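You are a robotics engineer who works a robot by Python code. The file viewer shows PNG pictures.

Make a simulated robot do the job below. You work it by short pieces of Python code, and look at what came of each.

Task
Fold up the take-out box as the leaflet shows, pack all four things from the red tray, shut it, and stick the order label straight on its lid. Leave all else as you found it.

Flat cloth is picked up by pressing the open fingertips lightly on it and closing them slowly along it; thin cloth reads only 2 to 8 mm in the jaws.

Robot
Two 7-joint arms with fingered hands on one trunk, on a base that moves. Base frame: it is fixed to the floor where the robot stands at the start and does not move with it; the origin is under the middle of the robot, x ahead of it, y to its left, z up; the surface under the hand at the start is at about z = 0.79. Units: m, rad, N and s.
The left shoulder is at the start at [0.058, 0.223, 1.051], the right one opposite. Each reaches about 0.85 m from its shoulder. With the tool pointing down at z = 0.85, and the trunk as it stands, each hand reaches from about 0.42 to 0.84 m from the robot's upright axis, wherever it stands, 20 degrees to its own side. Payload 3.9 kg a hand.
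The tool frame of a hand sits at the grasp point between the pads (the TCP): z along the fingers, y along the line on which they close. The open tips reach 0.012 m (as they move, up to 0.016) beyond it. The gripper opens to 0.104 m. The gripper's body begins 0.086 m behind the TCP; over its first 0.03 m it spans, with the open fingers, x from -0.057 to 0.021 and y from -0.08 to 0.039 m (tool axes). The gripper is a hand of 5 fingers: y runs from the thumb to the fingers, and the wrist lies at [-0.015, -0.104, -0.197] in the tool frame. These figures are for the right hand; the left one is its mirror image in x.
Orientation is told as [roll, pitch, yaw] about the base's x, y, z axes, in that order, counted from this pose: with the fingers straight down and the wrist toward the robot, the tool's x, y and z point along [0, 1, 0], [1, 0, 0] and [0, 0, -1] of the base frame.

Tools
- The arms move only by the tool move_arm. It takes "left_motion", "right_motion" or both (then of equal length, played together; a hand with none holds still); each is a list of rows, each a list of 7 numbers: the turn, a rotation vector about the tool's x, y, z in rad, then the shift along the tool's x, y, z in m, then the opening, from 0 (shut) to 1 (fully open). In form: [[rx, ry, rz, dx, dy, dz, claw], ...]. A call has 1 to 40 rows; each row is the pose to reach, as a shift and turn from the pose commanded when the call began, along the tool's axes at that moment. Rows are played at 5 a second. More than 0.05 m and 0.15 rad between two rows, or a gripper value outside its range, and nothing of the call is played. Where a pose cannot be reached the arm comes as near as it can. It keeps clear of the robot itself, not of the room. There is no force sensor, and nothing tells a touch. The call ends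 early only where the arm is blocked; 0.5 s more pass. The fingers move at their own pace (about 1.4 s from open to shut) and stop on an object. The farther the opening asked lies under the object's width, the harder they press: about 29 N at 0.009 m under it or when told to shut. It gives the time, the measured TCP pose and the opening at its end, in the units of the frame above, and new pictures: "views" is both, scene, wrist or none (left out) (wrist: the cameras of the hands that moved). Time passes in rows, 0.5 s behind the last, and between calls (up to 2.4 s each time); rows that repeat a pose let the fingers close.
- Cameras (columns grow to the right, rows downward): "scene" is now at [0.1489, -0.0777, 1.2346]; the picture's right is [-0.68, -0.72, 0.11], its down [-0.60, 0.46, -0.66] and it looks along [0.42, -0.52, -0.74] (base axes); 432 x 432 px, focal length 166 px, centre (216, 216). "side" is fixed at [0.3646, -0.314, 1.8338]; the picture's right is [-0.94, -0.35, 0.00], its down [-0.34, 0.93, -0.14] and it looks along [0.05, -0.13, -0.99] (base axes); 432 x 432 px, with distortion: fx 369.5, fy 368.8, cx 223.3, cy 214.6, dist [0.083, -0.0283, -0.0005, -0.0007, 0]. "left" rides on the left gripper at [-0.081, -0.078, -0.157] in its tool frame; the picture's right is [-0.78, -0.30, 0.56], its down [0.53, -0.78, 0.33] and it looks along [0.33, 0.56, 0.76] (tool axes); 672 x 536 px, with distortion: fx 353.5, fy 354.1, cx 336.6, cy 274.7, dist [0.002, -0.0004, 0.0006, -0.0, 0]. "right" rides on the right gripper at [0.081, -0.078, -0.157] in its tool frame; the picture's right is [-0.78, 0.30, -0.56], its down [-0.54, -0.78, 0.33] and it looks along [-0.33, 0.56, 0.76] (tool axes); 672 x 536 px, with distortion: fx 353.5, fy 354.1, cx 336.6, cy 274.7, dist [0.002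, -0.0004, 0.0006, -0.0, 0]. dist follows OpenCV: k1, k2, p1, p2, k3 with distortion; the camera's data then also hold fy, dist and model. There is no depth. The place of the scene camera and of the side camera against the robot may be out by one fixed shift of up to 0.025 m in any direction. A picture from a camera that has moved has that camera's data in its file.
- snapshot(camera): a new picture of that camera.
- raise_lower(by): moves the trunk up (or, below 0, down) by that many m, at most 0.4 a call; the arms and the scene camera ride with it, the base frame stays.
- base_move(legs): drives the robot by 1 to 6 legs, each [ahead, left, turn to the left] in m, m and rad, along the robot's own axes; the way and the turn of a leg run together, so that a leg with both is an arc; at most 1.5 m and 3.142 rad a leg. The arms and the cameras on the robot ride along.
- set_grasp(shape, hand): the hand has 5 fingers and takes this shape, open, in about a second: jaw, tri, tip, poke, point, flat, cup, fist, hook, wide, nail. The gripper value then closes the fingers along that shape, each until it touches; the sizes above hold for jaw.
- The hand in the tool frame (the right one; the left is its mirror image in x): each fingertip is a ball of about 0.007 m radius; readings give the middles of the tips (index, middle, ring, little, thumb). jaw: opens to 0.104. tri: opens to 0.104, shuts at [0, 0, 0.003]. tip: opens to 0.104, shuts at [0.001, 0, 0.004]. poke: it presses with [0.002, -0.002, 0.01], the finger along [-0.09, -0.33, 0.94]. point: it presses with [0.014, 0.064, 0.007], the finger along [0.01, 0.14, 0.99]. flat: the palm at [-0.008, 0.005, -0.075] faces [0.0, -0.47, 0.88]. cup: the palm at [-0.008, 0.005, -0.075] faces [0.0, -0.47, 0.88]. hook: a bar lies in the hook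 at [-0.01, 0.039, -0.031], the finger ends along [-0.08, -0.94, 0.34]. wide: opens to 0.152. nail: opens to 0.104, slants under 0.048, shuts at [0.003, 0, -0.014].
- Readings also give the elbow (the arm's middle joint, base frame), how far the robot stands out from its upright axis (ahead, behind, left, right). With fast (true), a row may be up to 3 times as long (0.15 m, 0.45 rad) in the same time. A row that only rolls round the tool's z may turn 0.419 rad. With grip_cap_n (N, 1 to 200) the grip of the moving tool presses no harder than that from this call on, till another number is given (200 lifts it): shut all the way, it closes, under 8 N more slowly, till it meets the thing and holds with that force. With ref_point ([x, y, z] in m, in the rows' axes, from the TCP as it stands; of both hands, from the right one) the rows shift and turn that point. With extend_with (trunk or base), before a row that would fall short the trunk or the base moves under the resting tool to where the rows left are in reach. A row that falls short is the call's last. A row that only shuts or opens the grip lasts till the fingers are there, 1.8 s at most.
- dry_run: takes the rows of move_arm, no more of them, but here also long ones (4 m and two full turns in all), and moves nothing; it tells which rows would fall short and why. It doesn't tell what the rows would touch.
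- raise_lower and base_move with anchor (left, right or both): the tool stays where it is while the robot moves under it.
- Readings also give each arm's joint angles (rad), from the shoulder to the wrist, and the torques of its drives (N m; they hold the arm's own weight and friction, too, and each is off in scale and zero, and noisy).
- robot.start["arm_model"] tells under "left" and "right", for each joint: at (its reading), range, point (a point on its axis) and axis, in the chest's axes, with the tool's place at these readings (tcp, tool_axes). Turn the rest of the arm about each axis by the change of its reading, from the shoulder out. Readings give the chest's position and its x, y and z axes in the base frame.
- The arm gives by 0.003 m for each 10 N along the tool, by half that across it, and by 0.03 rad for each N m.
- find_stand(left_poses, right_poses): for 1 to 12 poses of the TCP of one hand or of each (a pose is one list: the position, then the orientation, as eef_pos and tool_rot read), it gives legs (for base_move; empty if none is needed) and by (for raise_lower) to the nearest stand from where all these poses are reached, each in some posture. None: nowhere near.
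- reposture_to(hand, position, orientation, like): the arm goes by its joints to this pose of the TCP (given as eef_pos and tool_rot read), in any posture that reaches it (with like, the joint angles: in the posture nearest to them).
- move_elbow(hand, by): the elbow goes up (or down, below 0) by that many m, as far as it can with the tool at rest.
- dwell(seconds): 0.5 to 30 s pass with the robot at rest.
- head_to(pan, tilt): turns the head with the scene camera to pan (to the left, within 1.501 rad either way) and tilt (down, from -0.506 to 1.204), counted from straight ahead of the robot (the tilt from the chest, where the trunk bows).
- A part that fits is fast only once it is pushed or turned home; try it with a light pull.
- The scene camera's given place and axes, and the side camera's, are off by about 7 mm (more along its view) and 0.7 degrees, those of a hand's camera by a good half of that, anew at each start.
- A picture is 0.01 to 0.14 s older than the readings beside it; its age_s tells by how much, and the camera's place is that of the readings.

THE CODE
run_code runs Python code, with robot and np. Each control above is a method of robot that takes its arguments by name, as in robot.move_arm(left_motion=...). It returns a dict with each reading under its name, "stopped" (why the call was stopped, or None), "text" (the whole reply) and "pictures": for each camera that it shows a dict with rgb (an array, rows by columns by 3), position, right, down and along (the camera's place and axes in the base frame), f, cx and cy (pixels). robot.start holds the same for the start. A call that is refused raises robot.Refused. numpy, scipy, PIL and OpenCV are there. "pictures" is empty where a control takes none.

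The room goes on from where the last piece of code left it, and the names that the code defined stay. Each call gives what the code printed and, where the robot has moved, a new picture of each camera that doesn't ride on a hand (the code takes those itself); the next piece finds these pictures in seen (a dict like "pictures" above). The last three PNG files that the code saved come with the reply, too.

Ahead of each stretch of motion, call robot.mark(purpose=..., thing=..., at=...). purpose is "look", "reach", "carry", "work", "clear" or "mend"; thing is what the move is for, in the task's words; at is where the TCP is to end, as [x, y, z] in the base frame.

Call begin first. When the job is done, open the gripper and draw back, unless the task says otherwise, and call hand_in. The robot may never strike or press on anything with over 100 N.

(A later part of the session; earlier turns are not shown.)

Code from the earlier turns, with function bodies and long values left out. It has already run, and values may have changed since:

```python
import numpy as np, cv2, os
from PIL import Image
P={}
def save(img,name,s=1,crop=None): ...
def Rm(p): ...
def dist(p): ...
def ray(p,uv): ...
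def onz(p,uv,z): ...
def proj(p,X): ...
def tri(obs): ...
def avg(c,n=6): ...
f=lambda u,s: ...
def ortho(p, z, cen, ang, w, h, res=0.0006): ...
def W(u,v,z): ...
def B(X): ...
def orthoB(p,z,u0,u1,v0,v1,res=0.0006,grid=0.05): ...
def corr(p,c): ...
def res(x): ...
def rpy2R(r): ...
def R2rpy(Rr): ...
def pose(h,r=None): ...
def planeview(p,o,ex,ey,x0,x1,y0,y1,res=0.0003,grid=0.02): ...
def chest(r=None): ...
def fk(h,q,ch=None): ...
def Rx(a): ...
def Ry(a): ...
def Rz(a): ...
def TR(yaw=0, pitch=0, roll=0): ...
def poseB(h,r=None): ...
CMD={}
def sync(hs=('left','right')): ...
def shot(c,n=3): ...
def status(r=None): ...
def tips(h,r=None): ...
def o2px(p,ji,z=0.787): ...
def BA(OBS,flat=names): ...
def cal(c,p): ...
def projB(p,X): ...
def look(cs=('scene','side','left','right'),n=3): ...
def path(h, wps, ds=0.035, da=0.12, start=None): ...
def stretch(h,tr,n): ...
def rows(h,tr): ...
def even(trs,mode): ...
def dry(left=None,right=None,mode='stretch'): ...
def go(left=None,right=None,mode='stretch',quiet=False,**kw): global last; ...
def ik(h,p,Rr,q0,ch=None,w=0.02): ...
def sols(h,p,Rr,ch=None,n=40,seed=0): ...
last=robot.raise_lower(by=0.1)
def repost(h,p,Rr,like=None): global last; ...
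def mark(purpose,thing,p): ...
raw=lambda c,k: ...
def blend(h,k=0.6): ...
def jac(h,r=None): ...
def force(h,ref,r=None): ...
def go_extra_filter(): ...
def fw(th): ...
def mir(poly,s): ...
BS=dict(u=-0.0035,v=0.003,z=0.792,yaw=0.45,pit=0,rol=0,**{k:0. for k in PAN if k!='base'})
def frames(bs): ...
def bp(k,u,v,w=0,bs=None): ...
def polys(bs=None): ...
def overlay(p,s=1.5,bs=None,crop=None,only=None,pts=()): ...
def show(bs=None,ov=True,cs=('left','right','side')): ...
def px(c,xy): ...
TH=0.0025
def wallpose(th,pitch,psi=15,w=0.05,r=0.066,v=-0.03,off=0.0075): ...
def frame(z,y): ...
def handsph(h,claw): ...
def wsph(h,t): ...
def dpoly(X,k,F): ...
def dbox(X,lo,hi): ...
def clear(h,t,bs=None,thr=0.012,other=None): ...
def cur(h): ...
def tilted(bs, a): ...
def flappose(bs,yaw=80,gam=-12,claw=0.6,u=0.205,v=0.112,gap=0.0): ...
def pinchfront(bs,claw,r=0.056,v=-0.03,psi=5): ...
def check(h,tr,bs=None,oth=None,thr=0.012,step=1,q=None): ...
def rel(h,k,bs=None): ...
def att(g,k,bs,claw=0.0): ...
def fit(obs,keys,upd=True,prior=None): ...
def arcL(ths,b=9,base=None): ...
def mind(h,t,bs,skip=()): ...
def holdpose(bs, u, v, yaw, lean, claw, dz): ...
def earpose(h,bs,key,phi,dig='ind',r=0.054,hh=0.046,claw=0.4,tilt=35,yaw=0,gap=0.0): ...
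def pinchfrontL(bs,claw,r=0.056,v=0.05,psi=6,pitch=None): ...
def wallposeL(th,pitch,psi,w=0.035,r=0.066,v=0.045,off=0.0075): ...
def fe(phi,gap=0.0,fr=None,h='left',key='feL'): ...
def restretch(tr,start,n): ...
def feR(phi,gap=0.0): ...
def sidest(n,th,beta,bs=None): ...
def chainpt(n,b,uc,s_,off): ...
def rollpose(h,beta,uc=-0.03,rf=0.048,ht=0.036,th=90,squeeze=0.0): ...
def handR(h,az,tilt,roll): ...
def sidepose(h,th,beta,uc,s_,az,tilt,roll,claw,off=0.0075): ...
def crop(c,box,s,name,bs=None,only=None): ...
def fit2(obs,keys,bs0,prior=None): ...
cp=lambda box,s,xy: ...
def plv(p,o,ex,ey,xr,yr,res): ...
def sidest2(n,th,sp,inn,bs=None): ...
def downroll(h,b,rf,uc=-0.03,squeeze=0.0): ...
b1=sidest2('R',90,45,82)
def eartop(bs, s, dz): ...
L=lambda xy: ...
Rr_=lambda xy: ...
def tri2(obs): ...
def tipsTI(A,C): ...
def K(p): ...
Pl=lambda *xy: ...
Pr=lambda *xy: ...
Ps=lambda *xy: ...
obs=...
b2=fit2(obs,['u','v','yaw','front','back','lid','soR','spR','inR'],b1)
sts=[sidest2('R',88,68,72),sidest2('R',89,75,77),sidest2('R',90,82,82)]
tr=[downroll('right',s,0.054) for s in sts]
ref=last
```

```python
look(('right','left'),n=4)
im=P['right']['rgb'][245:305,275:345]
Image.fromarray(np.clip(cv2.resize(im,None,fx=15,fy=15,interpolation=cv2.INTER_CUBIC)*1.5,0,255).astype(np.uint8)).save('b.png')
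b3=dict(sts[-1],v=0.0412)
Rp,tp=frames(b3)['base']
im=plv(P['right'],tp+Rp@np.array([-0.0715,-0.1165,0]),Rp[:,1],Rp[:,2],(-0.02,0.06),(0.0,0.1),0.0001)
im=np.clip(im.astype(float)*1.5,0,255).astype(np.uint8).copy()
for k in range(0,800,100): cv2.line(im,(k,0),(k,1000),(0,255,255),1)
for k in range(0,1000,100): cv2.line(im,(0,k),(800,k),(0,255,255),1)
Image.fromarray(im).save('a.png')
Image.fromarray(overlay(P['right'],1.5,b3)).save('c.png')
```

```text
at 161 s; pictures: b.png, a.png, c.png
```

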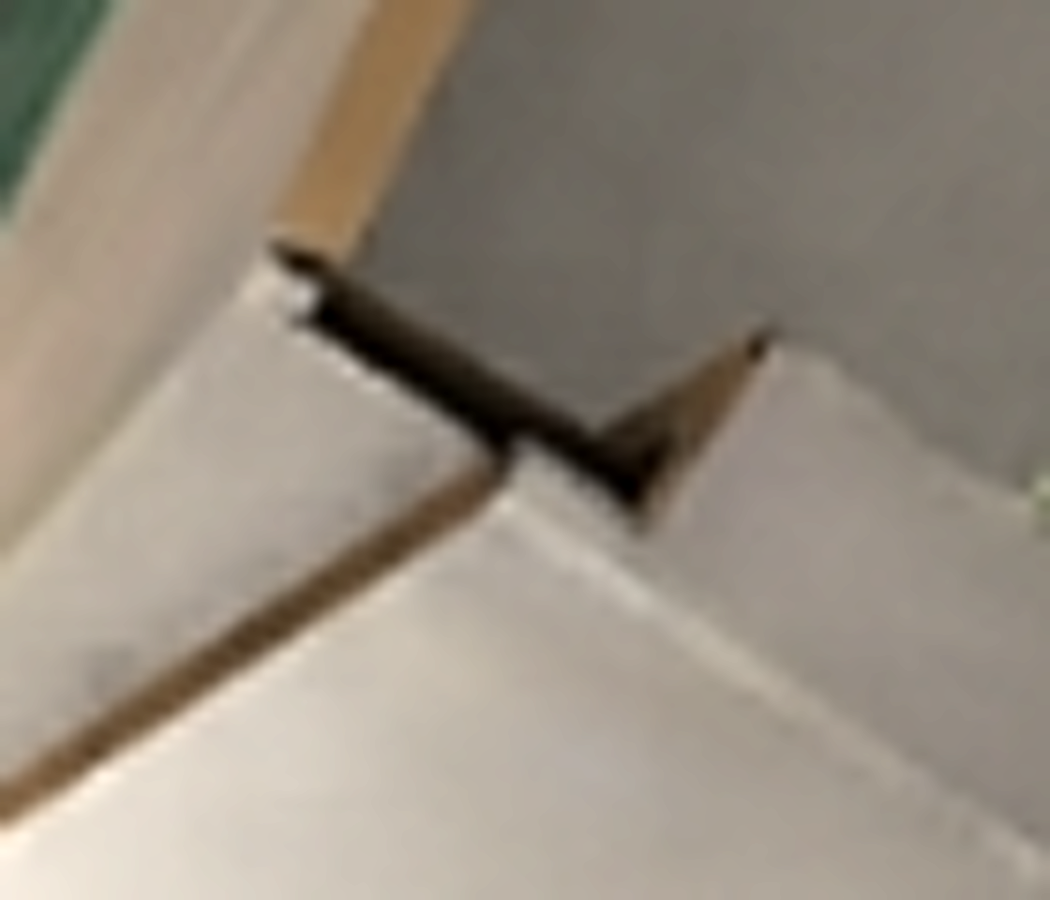

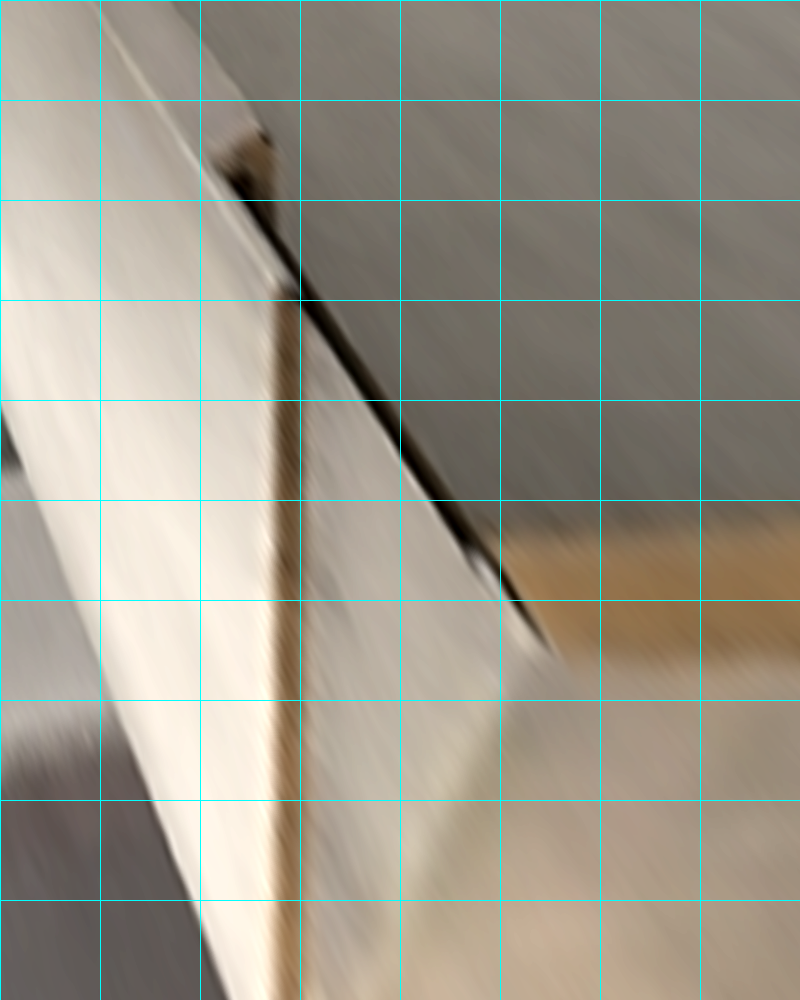

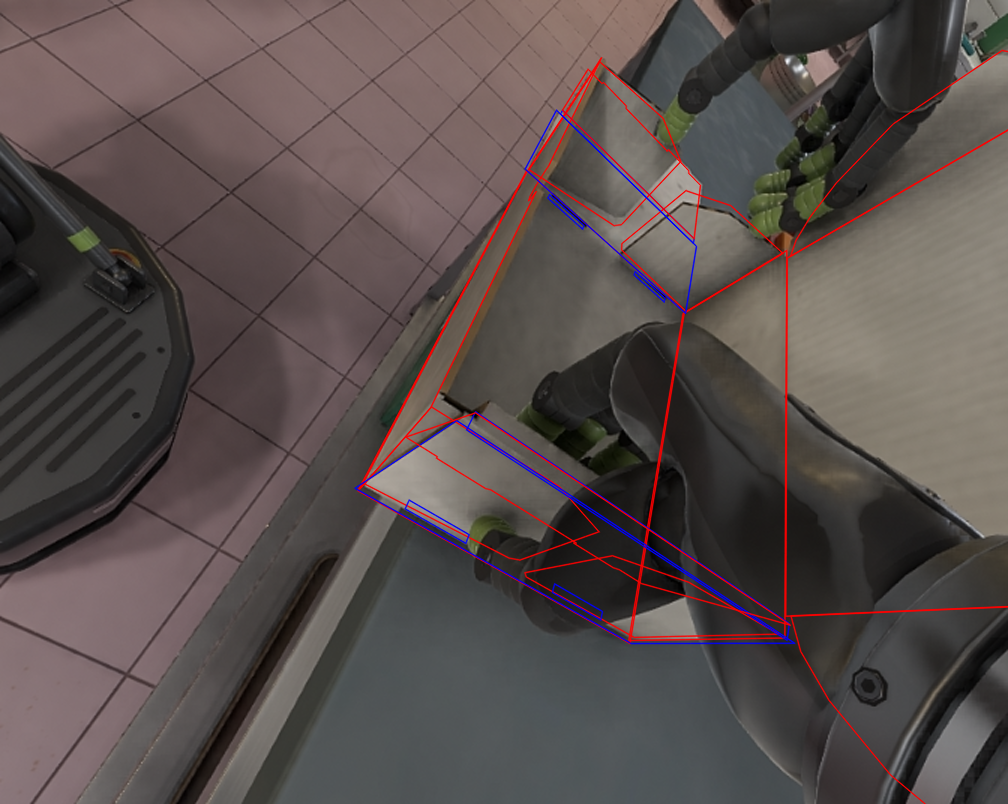

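```python
print(np.round(tips('left'),4), last['left_fingertips'])
obs=[('right','soR',(-0.0753,-0.1965,-TH),cp((275,245),15,(515,485))),('right','soR',(-0.0753,-0.1165,-TH),Pr(365,486)),
('right','front',(-0.1515,-0.1153,0),cp((275,245),15,(345,262))),('right','front',(-0.1515,0.1153,0),Pr(605,64)),
('left','base',(0.074,0.1153,0),Pl(574,424)),('left','soL',(-0.0753,0.1965,0),Pl(512,779)),('left','inL',(-0.0684,0.2785,0),Pl(380,797)),('left','soL',(0.0753,0.1965,0),Pl(453,487)),
('left','front',(-0.1515,0.1153,0),Pl(609,794)),('left','back',(0.1522,0.1153,0),Pl(490,365)),
('left','lid',(0.2955,0.1074,0),Pl(124,88)),('left','flL',(0.265,0.1755,0),Pl(122,321)),('left','feL',(-0.1343,0.1843,-TH/2),Pl(520,577)),('left','beL',(0.1343,0.1843,-TH/2),Pl(556,520)),
('side','inL',(0.0684,0.2785,0),Ps(324,928)),('side','inL',(-0.0684,0.2785,0),Ps(486,1053))]
b3=fit2(obs,['u','v','yaw','front','back','lid','soR','feL','beL'],dict(b3,spR=58,inR=102))
show(b3)
for s in (0.1153,0.125,0.135): print(s,bp('feL',-0.15,s,-TH/2,dict(b3,feL=86)))
print(bp('beL',0.148,0.142,-TH/2,b3))
```

```text
[[-0.0424  0.1581  0.8727]
 [-0.0455  0.174   0.8731]
 [-0.0453  0.192   0.8763]
 [-0.0467  0.2067  0.8886]
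 [-0.1196  0.1533  0.8729]] [[-0.0056, 0.0384, 0.004], [0.0106, 0.0375, 0.0035], [0.0284, 0.0401, 0.0002], [0.0431, 0.0408, -0.0122], [-0.0001, -0.0387, 0.0029]]
{'u': -0.0798, 'v': 0.0441, 'yaw': 3.5, 'front': 84.0, 'back': 91.0, 'lid': -0.3, 'soR': 91.3, 'feL': 77.7, 'beL': 92.3} res [-0.2 -0.1 -4.5  1.4 -3.6  6.2  1.3 -3.1 -4.2 -1.6  0.7  0.7  1.3  0.7  0.3 -2.8 -4.5  1.6 -4.1  0.8  1.1 -0.  -2.4 -0.1 -1.3 -1.6  0.1  0.1 -2.3 -0.8 -2.5  0. ]
0.1153 [-0.16791886  0.1541709   0.86766498]
0.125 [-0.15835486  0.15543816  0.86867193]
0.135 [-0.14849507  0.15674461  0.86971002]
[-0.04165916  0.16079885  0.86553078]
at 161 s; pictures: a.png, b.png, c.png
```

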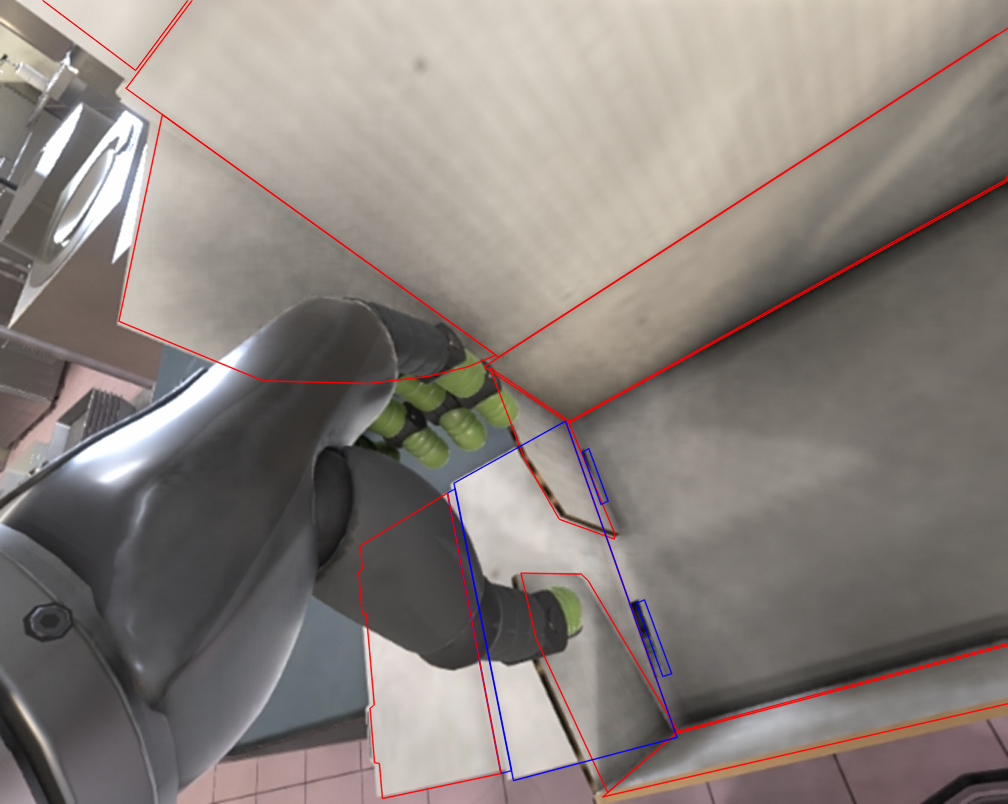

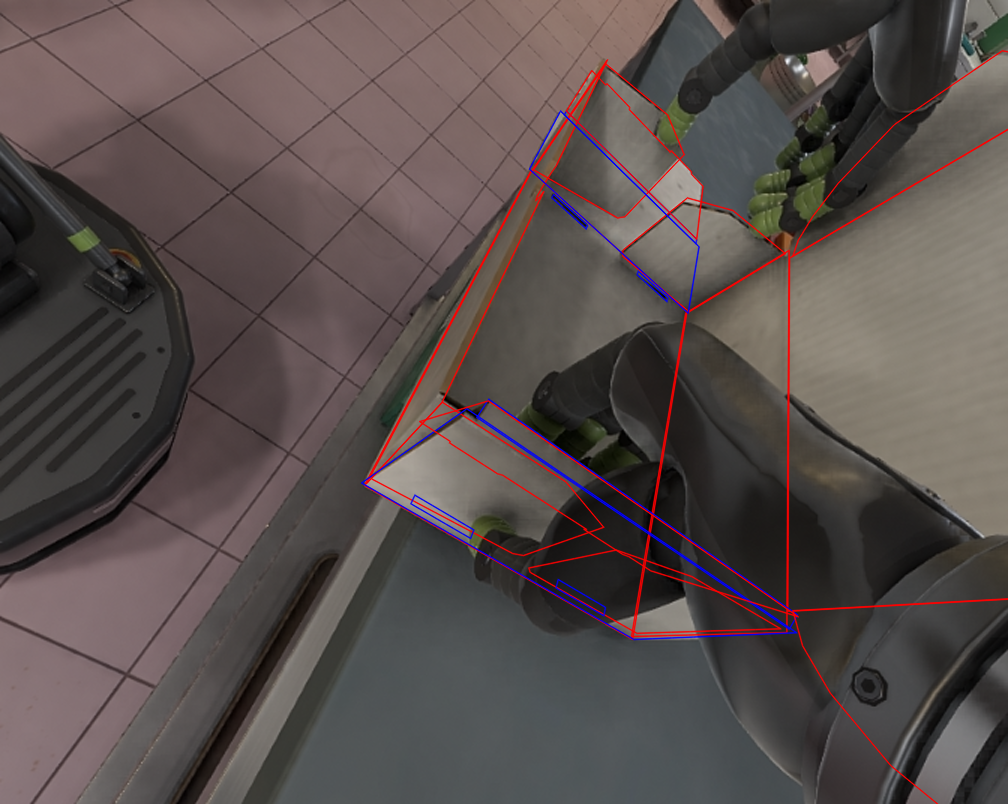

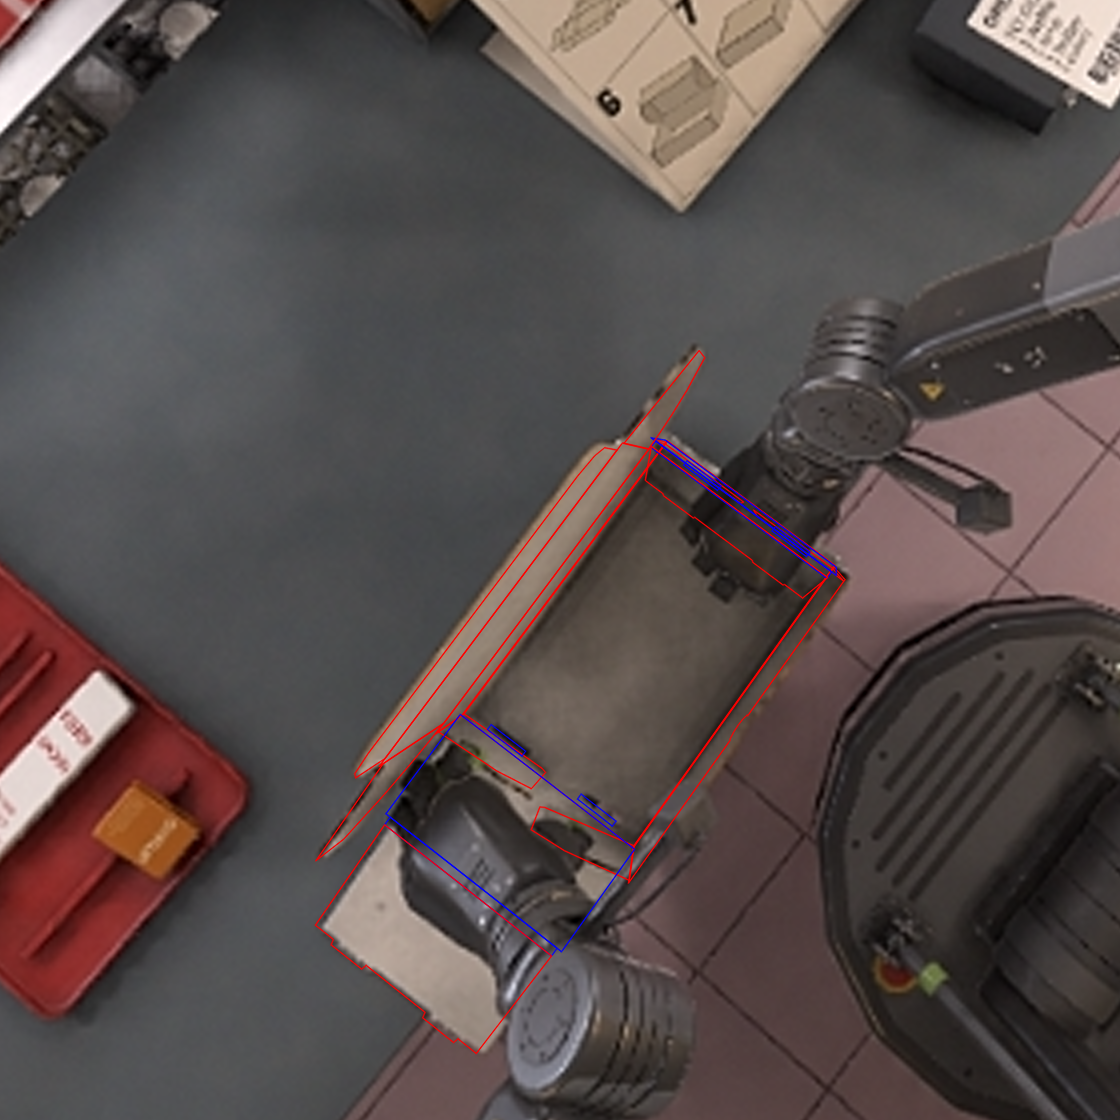

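```python
BS.update(b3)
def tipsTI(A,C):
    A=np.array(A);C=np.array(C); d=C-A; Ln=np.linalg.norm(d); e=d/Ln
    dl=np.array([-0.006,0,0.0008]); dl[1]=np.sqrt(Ln*Ln-dl@dl); el=dl/Ln
    def fr(e,z):
        z=z-e*(z@e); z/=np.linalg.norm(z); return np.array([np.cross(e,z),e,z]).T
    Rr=fr(e,np.array([0,0,-1.]))@fr(el,np.array([0,0,1.])).T
    return ((A+C)/2-Rr@np.array([-0.003,0,0.0033]),Rr,float(np.clip((dl[1]-0.015)/0.104,0,1)))
pc,Rc=CMD['left']; Cc=pc+Rc@np.array([-0.006,0.0385,0.0037]); Ac=pc+Rc@np.array([0,-0.0385,0.003]); print(Ac,Cc)
kf=[(Ac+[0,0,0.007],Cc),(Ac+[-0.003,0.001,0.015],Cc)]+[(np.array([u,0.1558,0.886]),Cc) for u in np.linspace(Ac[0]-0.010,-0.1575,5)]
trL=[tipsTI(*k) for k in kf]; print([(np.round(t[0],4),round(t[2],2)) for t in trL])
sE=sidest2('R',89,58,88); pE=downroll('right',sE,0.054); print(pE[0],pE[2])
trR=path('right',[(pE[0],pE[1],pE[2],2)])
check('left',trL,b3,pE,0.004)
ref=last
mark('mend','take-out box front wall',trL[-1][0])
go(trL,trR,'pad')
print(np.round(tips('left'),4))
look(n=1); look(n=2); show(dict(sE,feL=84),ov=False)
```

```text
[-0.11984924  0.15495156  0.8706    ] [-0.04272466  0.15905015  0.8699    ]
[(array([-0.0814,  0.16  ,  0.8771]), 0.6), (array([-0.0825,  0.1605,  0.881 ]), 0.64), (array([-0.086 ,  0.1604,  0.8812]), 0.71), (array([-0.0895,  0.1604,  0.8812]), 0.77), (array([-0.093 ,  0.1604,  0.8812]), 0.84), (array([-0.0964,  0.1604,  0.8812]), 0.9), (array([-0.0999,  0.1604,  0.8812]), 0.97)]
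[-0.10356729 -0.0582171   0.83948363] 0.3580986959379072
  0 [-0.081  0.16   0.877]  beL:indT -2
  1 [-0.083  0.161  0.881]  beL:indT -2; flL:mid1 3,mid2 3
  2 [-0.086  0.16   0.881]  beL:indT -2
  3 [-0.09   0.16   0.881]  beL:indT -2
  4 [-0.093  0.16   0.881]  beL:indT -2
  5 [-0.096  0.16   0.881]  beL:indT -2
  6 [-0.1    0.16   0.881]  beL:indT -2
  q end [ 1.43  0.76 -1.57  2.06  0.88 -1.45  1.43]
t 162.9 stopped None
left pos [-0.1     0.1603  0.8809] err [-0.1 -0.1 -0.3] rot err [-0.1 -0.3  0.2] w 0.0959 elbow [-0.28  0.45  1.1 ] 
    q [1.428, 0.763, -1.564, 2.073, 0.867, -1.452, 1.44] tau [12.78, 0.53, 5.4, 1.79, -0.54, -0.08, -0.15]
right pos [-0.1038 -0.0572  0.8391] err [-0.2  1.  -0.4] rot err [ 0.  -0.1  0.3] w 0.0369 elbow [-0.24 -0.35  1.21] 
    q [1.866, 0.524, -2.323, 1.651, -0.581, 0.539, 1.878] tau [16.69, 0.24, 4.64, -1.01, 0.27, -0.24, 0.02]
[[-0.0394  0.1588  0.8711]
 [-0.0449  0.1763  0.8699]
 [-0.0457  0.193   0.8728]
 [-0.0464  0.2072  0.8911]
 [-0.1577  0.1553  0.8857]]
at 163 s; pictures: scene, side, a.png, b.png, c.png
```

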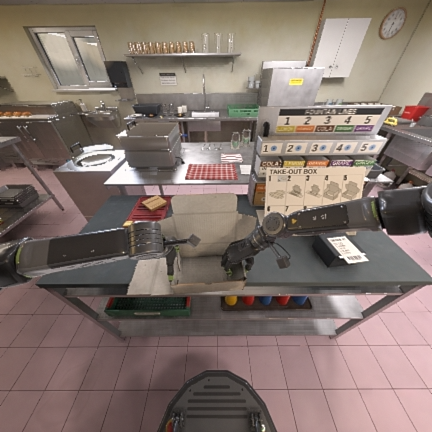

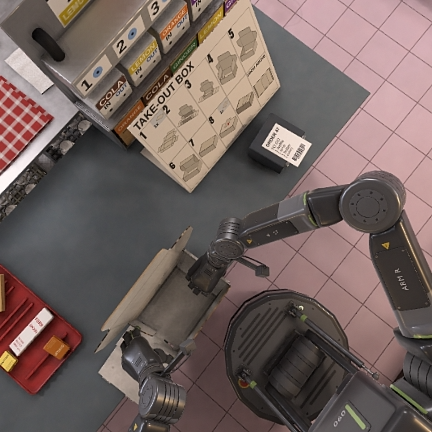

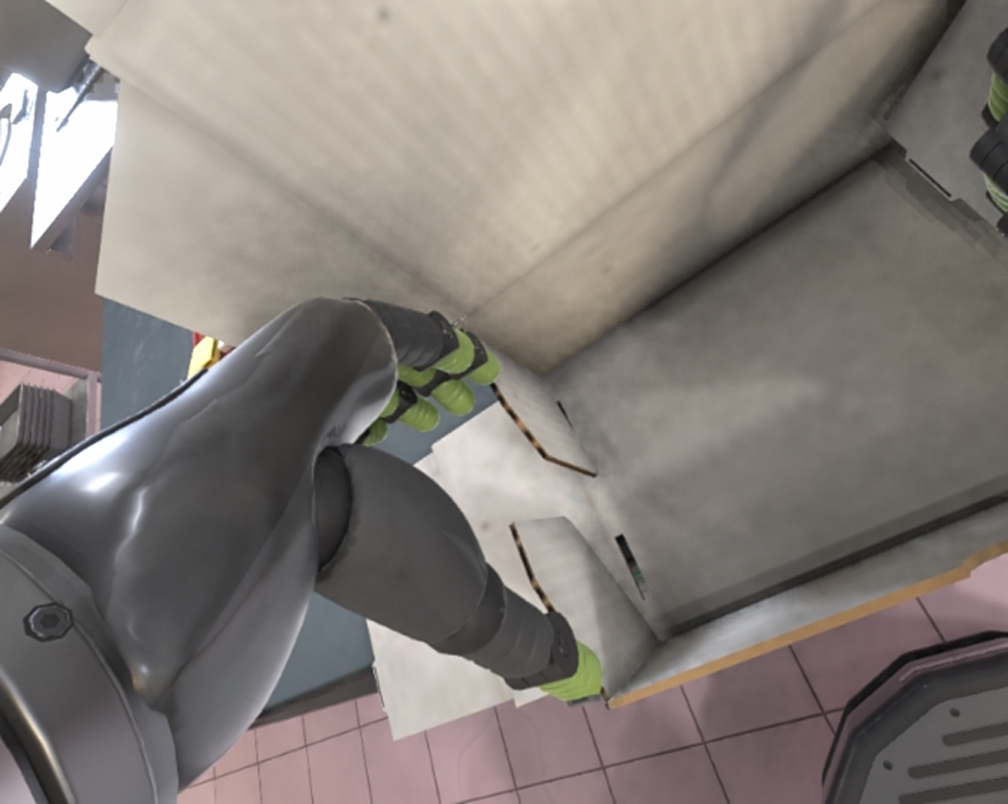

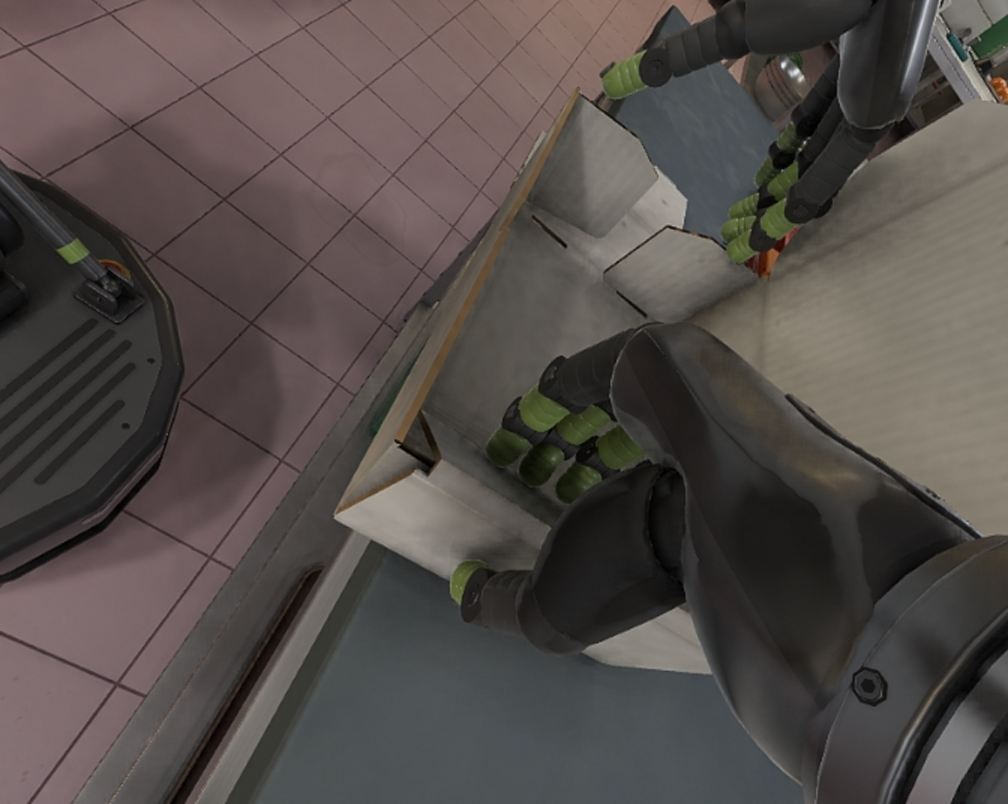

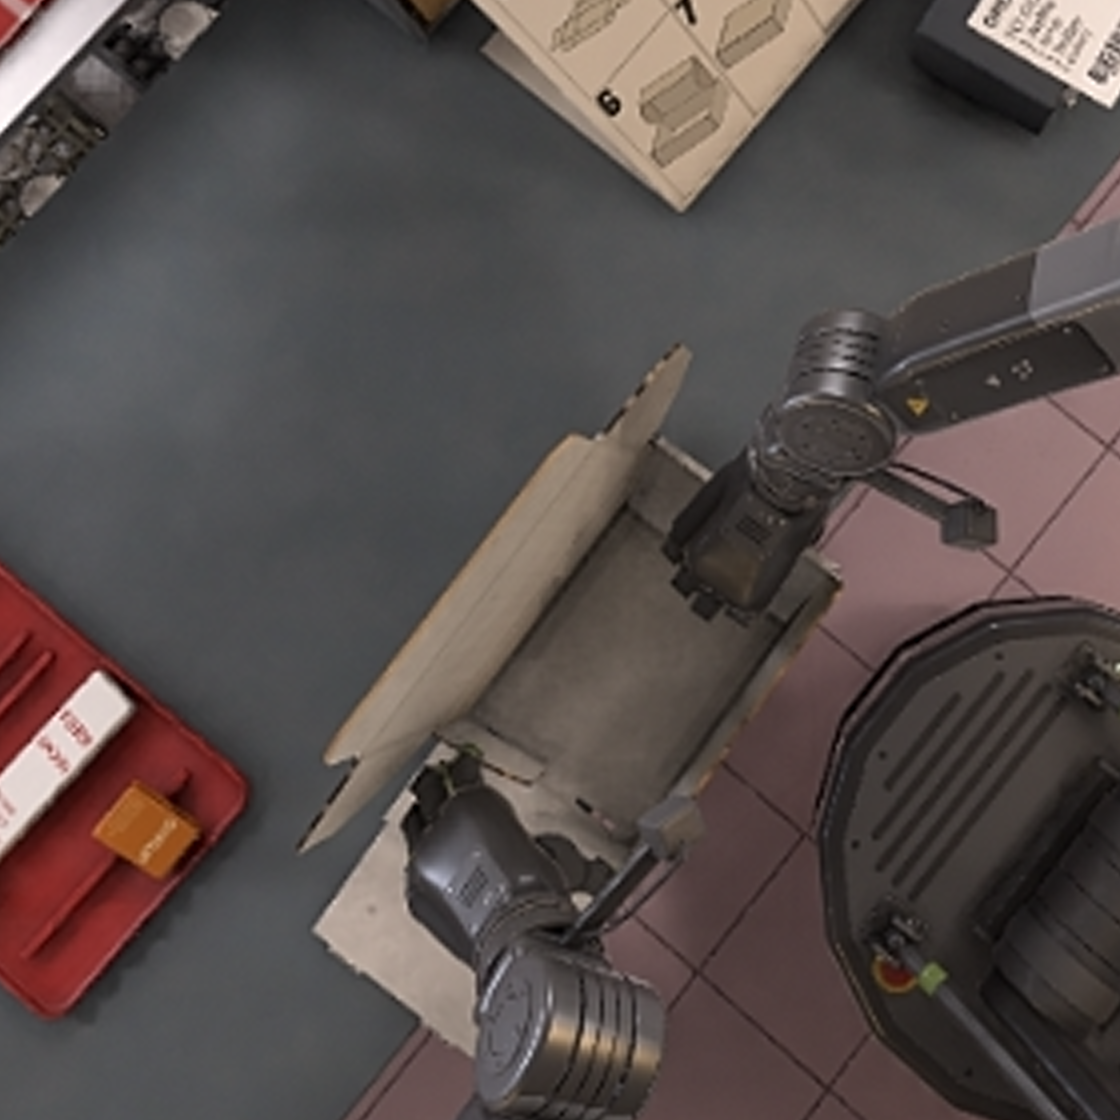

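```python
obs=[('right','soR',(-0.0753,-0.1965,-TH),Pr(415,471)),('right','soR',(-0.0753,-0.1165,-TH),Pr(333,517)),
('right','front',(-0.1515,-0.1153,0),Pr(402,441)),('right','front',(-0.1515,0.1153,0),Pr(582,92)),('right','feL',(-0.1343,0.1843,-TH/2),Pr(658,175)),('right','beL',(0.1343,0.1843,-TH/2),Pr(668,227)),
('right','inR',(-0.0684,-0.2785,-TH),Pr(422,410)),('left','inR',(0.0684,-0.2785,-TH),Pl(886,125)),
('left','base',(0.074,0.1153,0),Pl(545,376)),('left','soL',(-0.0753,0.1965,0),Pl(517,708)),('left','inL',(-0.0684,0.2785,0),Pl(394,740)),('left','soL',(0.0753,0.1965,0),Pl(431,444)),
('left','front',(-0.1515,0.1153,0),Pl(611,699)),('left','back',(0.1522,0.1153,0),Pl(459,323)),
('left','lid',(0.2955,0.1074,0),Pl(86,49)),('left','flL',(0.265,0.1755,0),Pl(97,291)),('left','feL',(-0.1343,0.1843,-TH/2),Pl(513,525)),('left','beL',(0.1343,0.1843,-TH/2),Pl(545,456)),
('side','inL',(0.0684,0.2785,0),Ps(314,932))]
b4=fit2(obs,['u','v','yaw','front','back','lid','soR','inR','feL','beL'],dict(sE))
def zoom(c,box,s,name,bs=None,pts=()):
    Image.fromarray(overlay(P[c],s,bs or BS,box,only=None if bs else ['none'],pts=pts)).save(name)
Tt=tips('left')
zoom('left',(230,190,470,500),3.5,'a.png',b4,pts=Tt)
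zoom('right',(340,20,540,220),5.5,'b.png',b4,pts=Tt)
for s in (0.1153,0.125,0.135): print(s,bp('feL',-0.1495,s,-TH/2,b4))
for s in (0.13,0.14,0.15): print(s,bp('beL',0.148,s,-TH/2,b4))
```

```text
{'u': -0.0795, 'v': 0.0465, 'yaw': 3.9, 'front': 84.0, 'back': 88.9, 'lid': -1.9, 'soR': 88.3, 'inR': 89.2, 'feL': 77.1, 'beL': 96.7} res [-0.9 -0.3 -2.9 -0.1 -2.3  2.8 -2.6 -3.5 -0.9 -0.3 -1.8 -2.5 -3.8 -0.2 -2.9 -2.1 -5.2 -1.   1.7 -2.3  3.  -0.1  0.6  0.2 -1.9 -1.2 -3.3  0.4  0.3 -0.5 -3.6  0.4 -2.4 -2.7  0.4 -1.3 -0.1 -0.6]
0.1153 [-0.16843995  0.15614983  0.86715392]
0.125 [-0.15920276  0.15894196  0.86813799]
0.135 [-0.14967988  0.16182044  0.8691525 ]
0.13 [-0.02749032  0.16377266  0.86627474]
0.14 [-0.03731821  0.1619346   0.86645918]
0.15 [-0.04714611  0.16009655  0.86664362]
at 163 s; pictures: a.png, b.png
```

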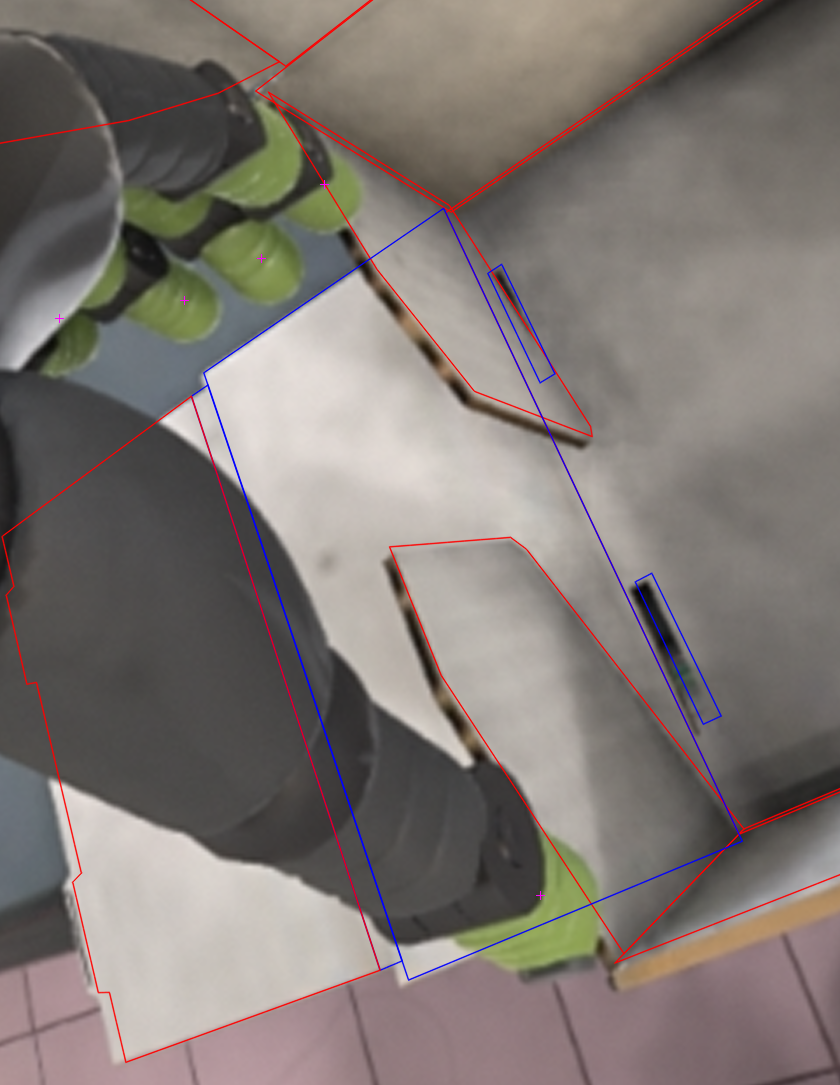

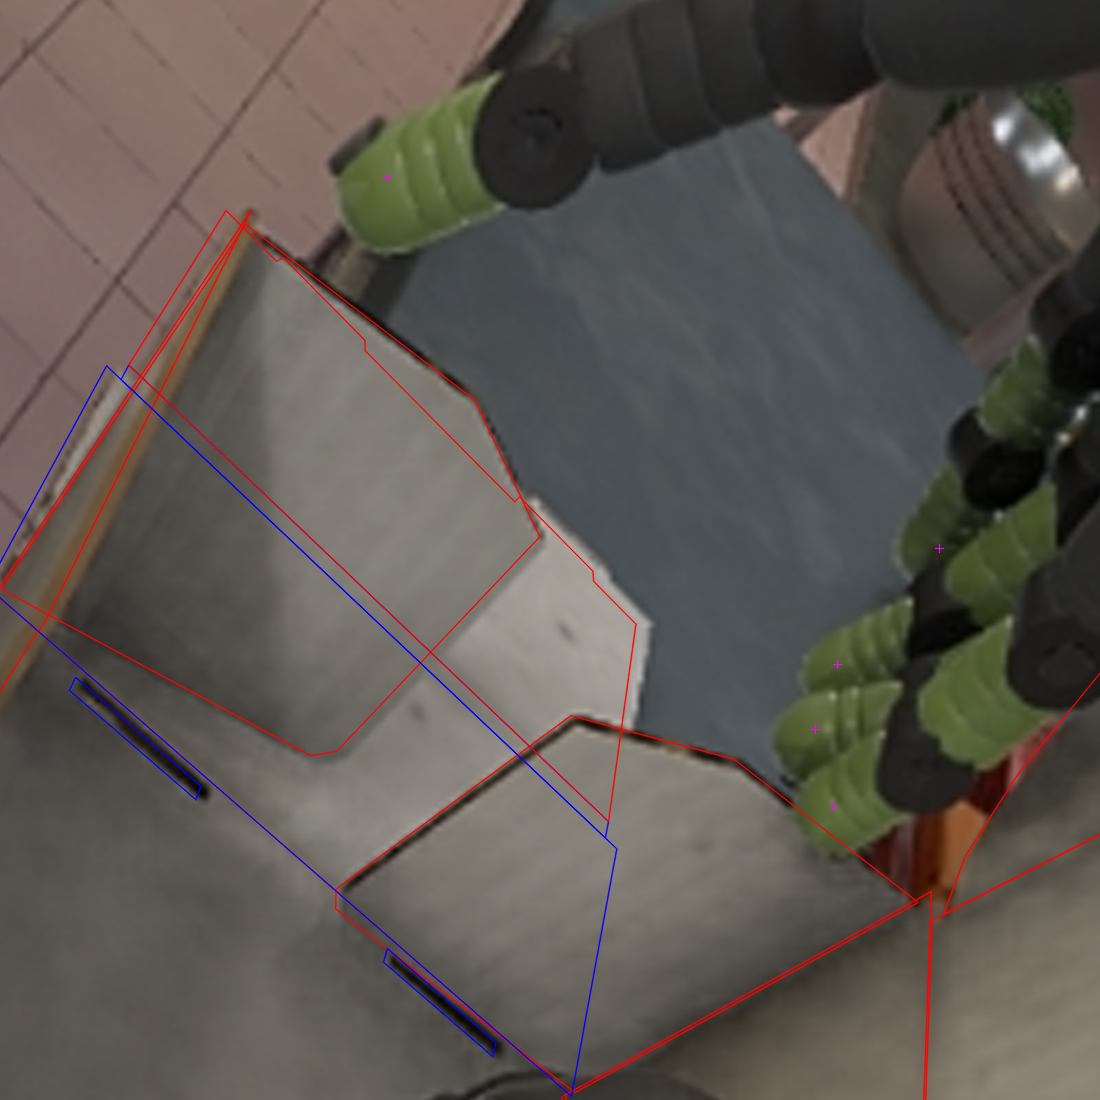

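```python
BS.update(b4)
C1=Cc+[0,0.0035,0]
kf=[((-0.1575,0.1598,0.878),C1),((-0.1575,0.1598,0.8727),C1),((-0.153,0.1599,0.8723),C1+[-0.001,0,0]),((-0.1485,0.160,0.872),C1+[-0.002,0,0])]
trL=[tipsTI(*k) for k in kf]; print([(np.round(t[0],4),round(t[2],2)) for t in trL])
sts=[sidest2('R',90,68,86),sidest2('R',90,80,87),sidest2('R',90,90,90)]
tr=[downroll('right',s,0.054) for s in sts]; print([(np.round(t[0],4),round(t[2],2)) for t in tr])
trR=[cur('right')]*4+tr+[(tr[-1][0],tr[-1][1],0.02)]
ref=last
mark('work','take-out box right inner wall',tr[-1][0])
go(trL,trR,'pad')
print(np.round(tips('left'),4)); print(np.round(tips('right'),4),last['right_fingertips'])
look(n=1); look(n=2); show(sts[-1],ov=False)
```

```text
[(array([-0.1001,  0.1642,  0.8773]), 0.96), (array([-0.1003,  0.1642,  0.8746]), 0.96), (array([-0.0986,  0.1642,  0.8744]), 0.91), (array([-0.0968,  0.1643,  0.8743]), 0.85)]
[(array([-0.1025, -0.0579,  0.833 ]), 0.31), (array([-0.1021, -0.0631,  0.8258]), 0.21), (array([-0.1017, -0.069 ,  0.8213]), 0.09)]
t 165.5 stopped None
left pos [-0.0983  0.1638  0.8728] err [-1.5 -0.5 -1.5] rot err [-0.1 -0.2  0.2] w 0.0874 elbow [-0.29  0.46  1.1 ] 
    q [1.388, 0.789, -1.592, 2.138, 0.691, -1.438, 1.511] tau [13.44, 0.7, 6.28, 2.18, -1.11, -0.01, -0.1]
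right pos [-0.1006 -0.0679  0.8226] err [1.1 1.1 1.3] rot err [ 0.  -0.1 -0.2] w 0.0237 elbow [-0.24 -0.36  1.2 ] 
    q [1.82, 0.543, -2.32, 1.623, -0.586, 0.543, 1.834] tau [14.94, -0.52, 4.25, -0.41, 0.23, -0.2, -0.04]
[[-0.0461  0.1619  0.8684]
 [-0.049   0.1784  0.8679]
 [-0.0492  0.1959  0.8713]
 [-0.0497  0.2108  0.8884]
 [-0.15    0.1602  0.8699]]
[[-0.107  -0.0496  0.82  ]
 [-0.0907 -0.0488  0.8193]
 [-0.0749 -0.0514  0.8228]
 [-0.058  -0.0478  0.8353]
 [-0.1003 -0.0809  0.8213]] [[0.0052, 0.0187, 0.0026], [-0.0111, 0.0184, 0.0033], [-0.0267, 0.0148, -0.0002], [-0.0438, 0.0173, -0.0127], [0.0005, -0.013, 0.0013]]
at 165 s; pictures: scene, side, a.png, b.png, c.png
```

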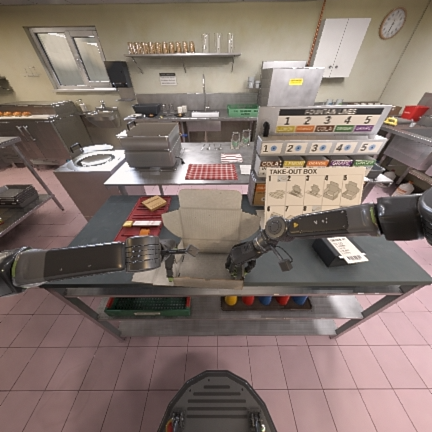

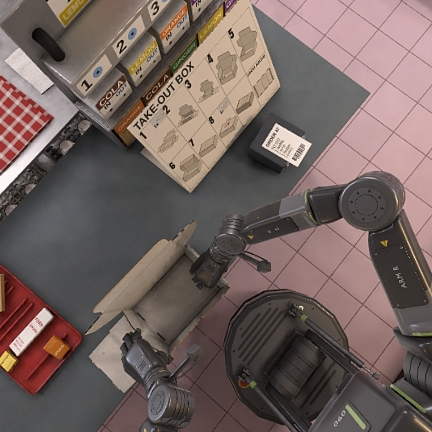

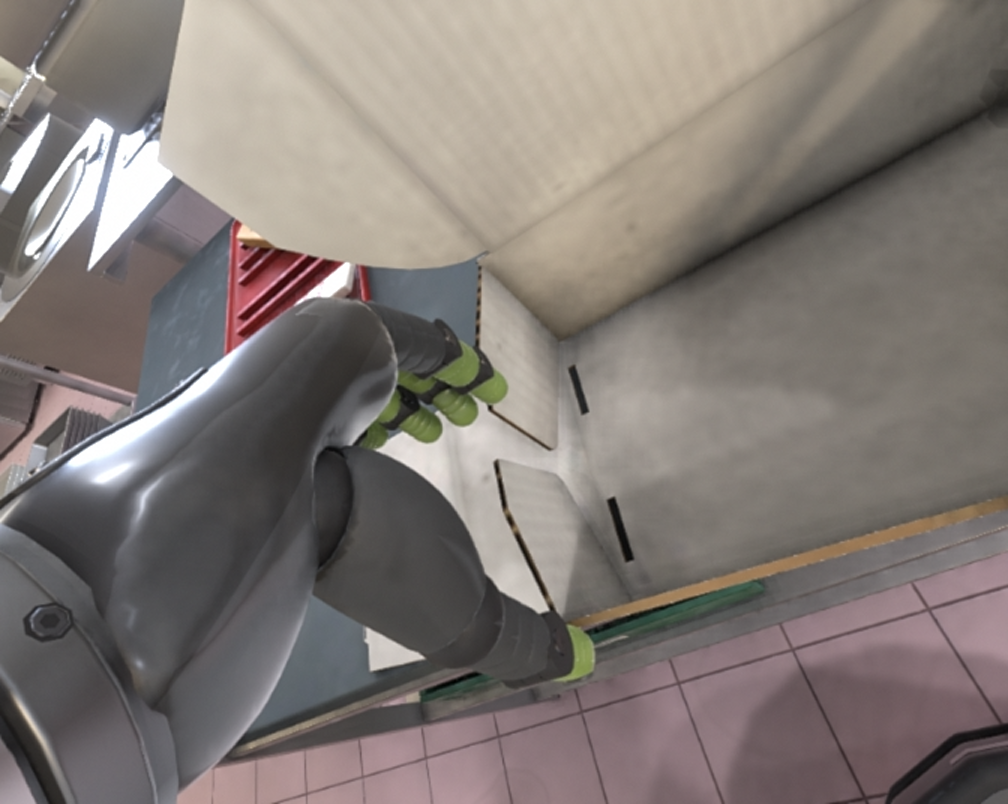

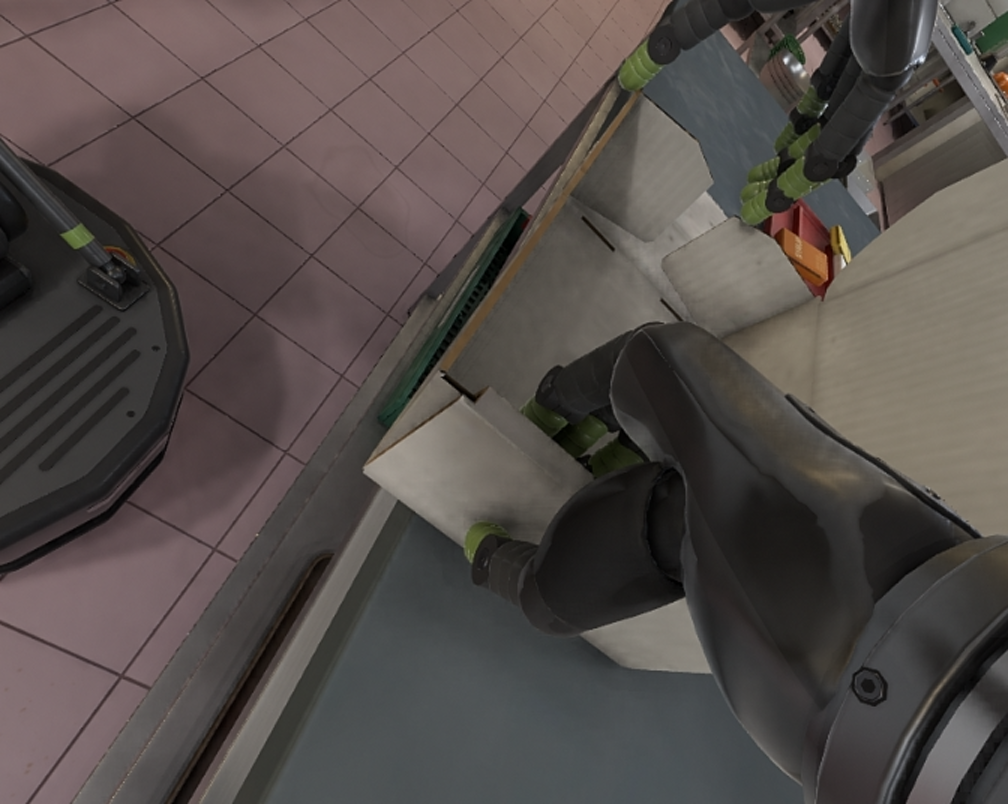

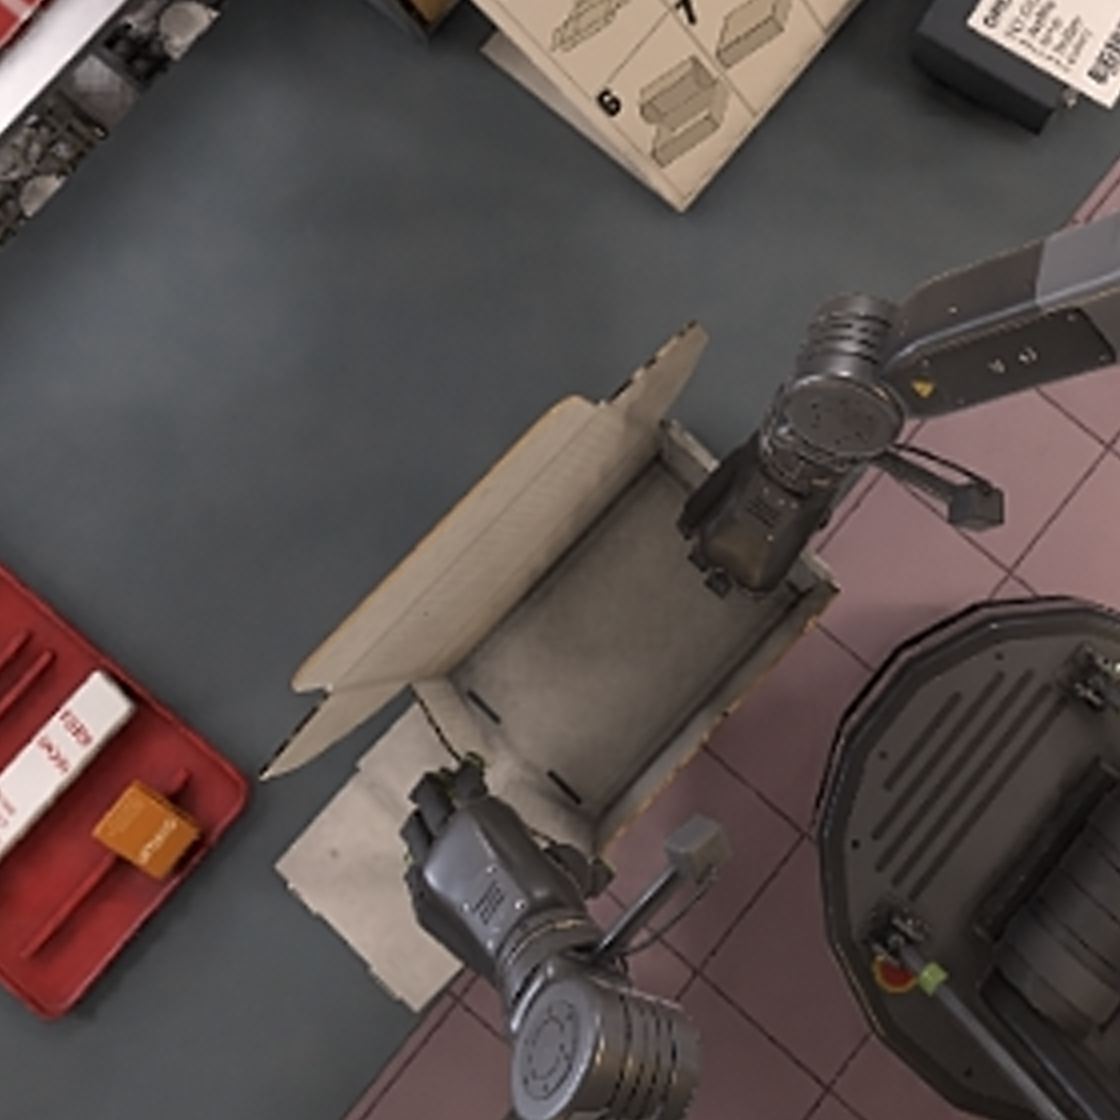

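```python
look(n=4)
obs=[('right','soR',(-0.0753,-0.1965,-TH),Pr(463,396)),('right','soR',(-0.0753,-0.1165,-TH),Pr(362,469)),
('right','front',(-0.1515,-0.1153,0),Pr(449,371)),('right','front',(-0.1515,0.1153,0),Pr(641,92)),('right','feL',(-0.1343,0.1843,-TH/2),Pr(713,182)),
('right','back',(0.1522,0.1153,0),Pr(818,297)),
('left','base',(0.074,0.1153,0),Pl(560,341)),('left','inL',(-0.0684,0.2785,0),Pl(370,671)),
('left','back',(0.1522,0.1153,0),Pl(479,259)),('left','flL',(0.265,0.1755,0),Pl(159,160)),('left','feL',(-0.1343,0.1843,-TH/2),Pl(497,461)),('left','beL',(0.1343,0.1843,-TH/2),Pl(490,409)),
('left','base',(0.054,0.1115,0),Pl(572,366)),('left','base',(-0.054,0.1115,0),Pl(630,561)),
('side','inL',(0.0684,0.2785,0),Ps(275,868)),('side','inL',(-0.0684,0.2785,0),Ps(416,1011)),('side','flL',(0.265,0.1755,0),Ps(260,779)),('side','flR',(0.265,-0.1755,0),Ps(696,321))]
b5=fit2(obs,['u','v','yaw','front','back','lid','soR','feL','beL'],dict(b4,spR=65,inR=103))
Rp,tp=frames(b5)['base']
im=plv(P['right'],tp+Rp@np.array([-0.0715,-0.1165,0]),Rp[:,1],Rp[:,2],(-0.02,0.06),(0.0,0.1),0.0001)
im=np.clip(im.astype(float)*1.5,0,255).astype(np.uint8).copy()
for k in range(0,800,100): cv2.line(im,(k,0),(k,1000),(0,255,255),1)
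for k in range(0,1000,100): cv2.line(im,(0,k),(800,k),(0,255,255),1)
Image.fromarray(im[:600]).save('a.png')
im=P['right']['rgb'][235:295,280:350]
Image.fromarray(np.clip(cv2.resize(im,None,fx=15,fy=15,interpolation=cv2.INTER_CUBIC)*1.5,0,255).astype(np.uint8)).save('b.png')
Image.fromarray(overlay(P['left'],1.5,b5)).save('c.png')
```

```text
{'u': -0.0647, 'v': 0.0409, 'yaw': -3.4, 'front': 84.4, 'back': 85.8, 'lid': -1.1, 'soR': 89.3, 'feL': 75.5, 'beL': 76.7} res [-0.9 -0.6 -2.3  0.  -1.2  2.3  2.4 -3.9  0.6 -0.9  2.2 -2.5 -1.3 -0.6  0.8  0.9 -1.8  0.8 -3.5 -1.  -1.5 -2.4 -0.2 -0.6  0.3 -0.4  0.9 -1.4 -0.4 -1.4  0.  -0.4 -0.4 -0.9  0.  -0.4]
at 165 s; pictures: a.png, b.png, c.png
```

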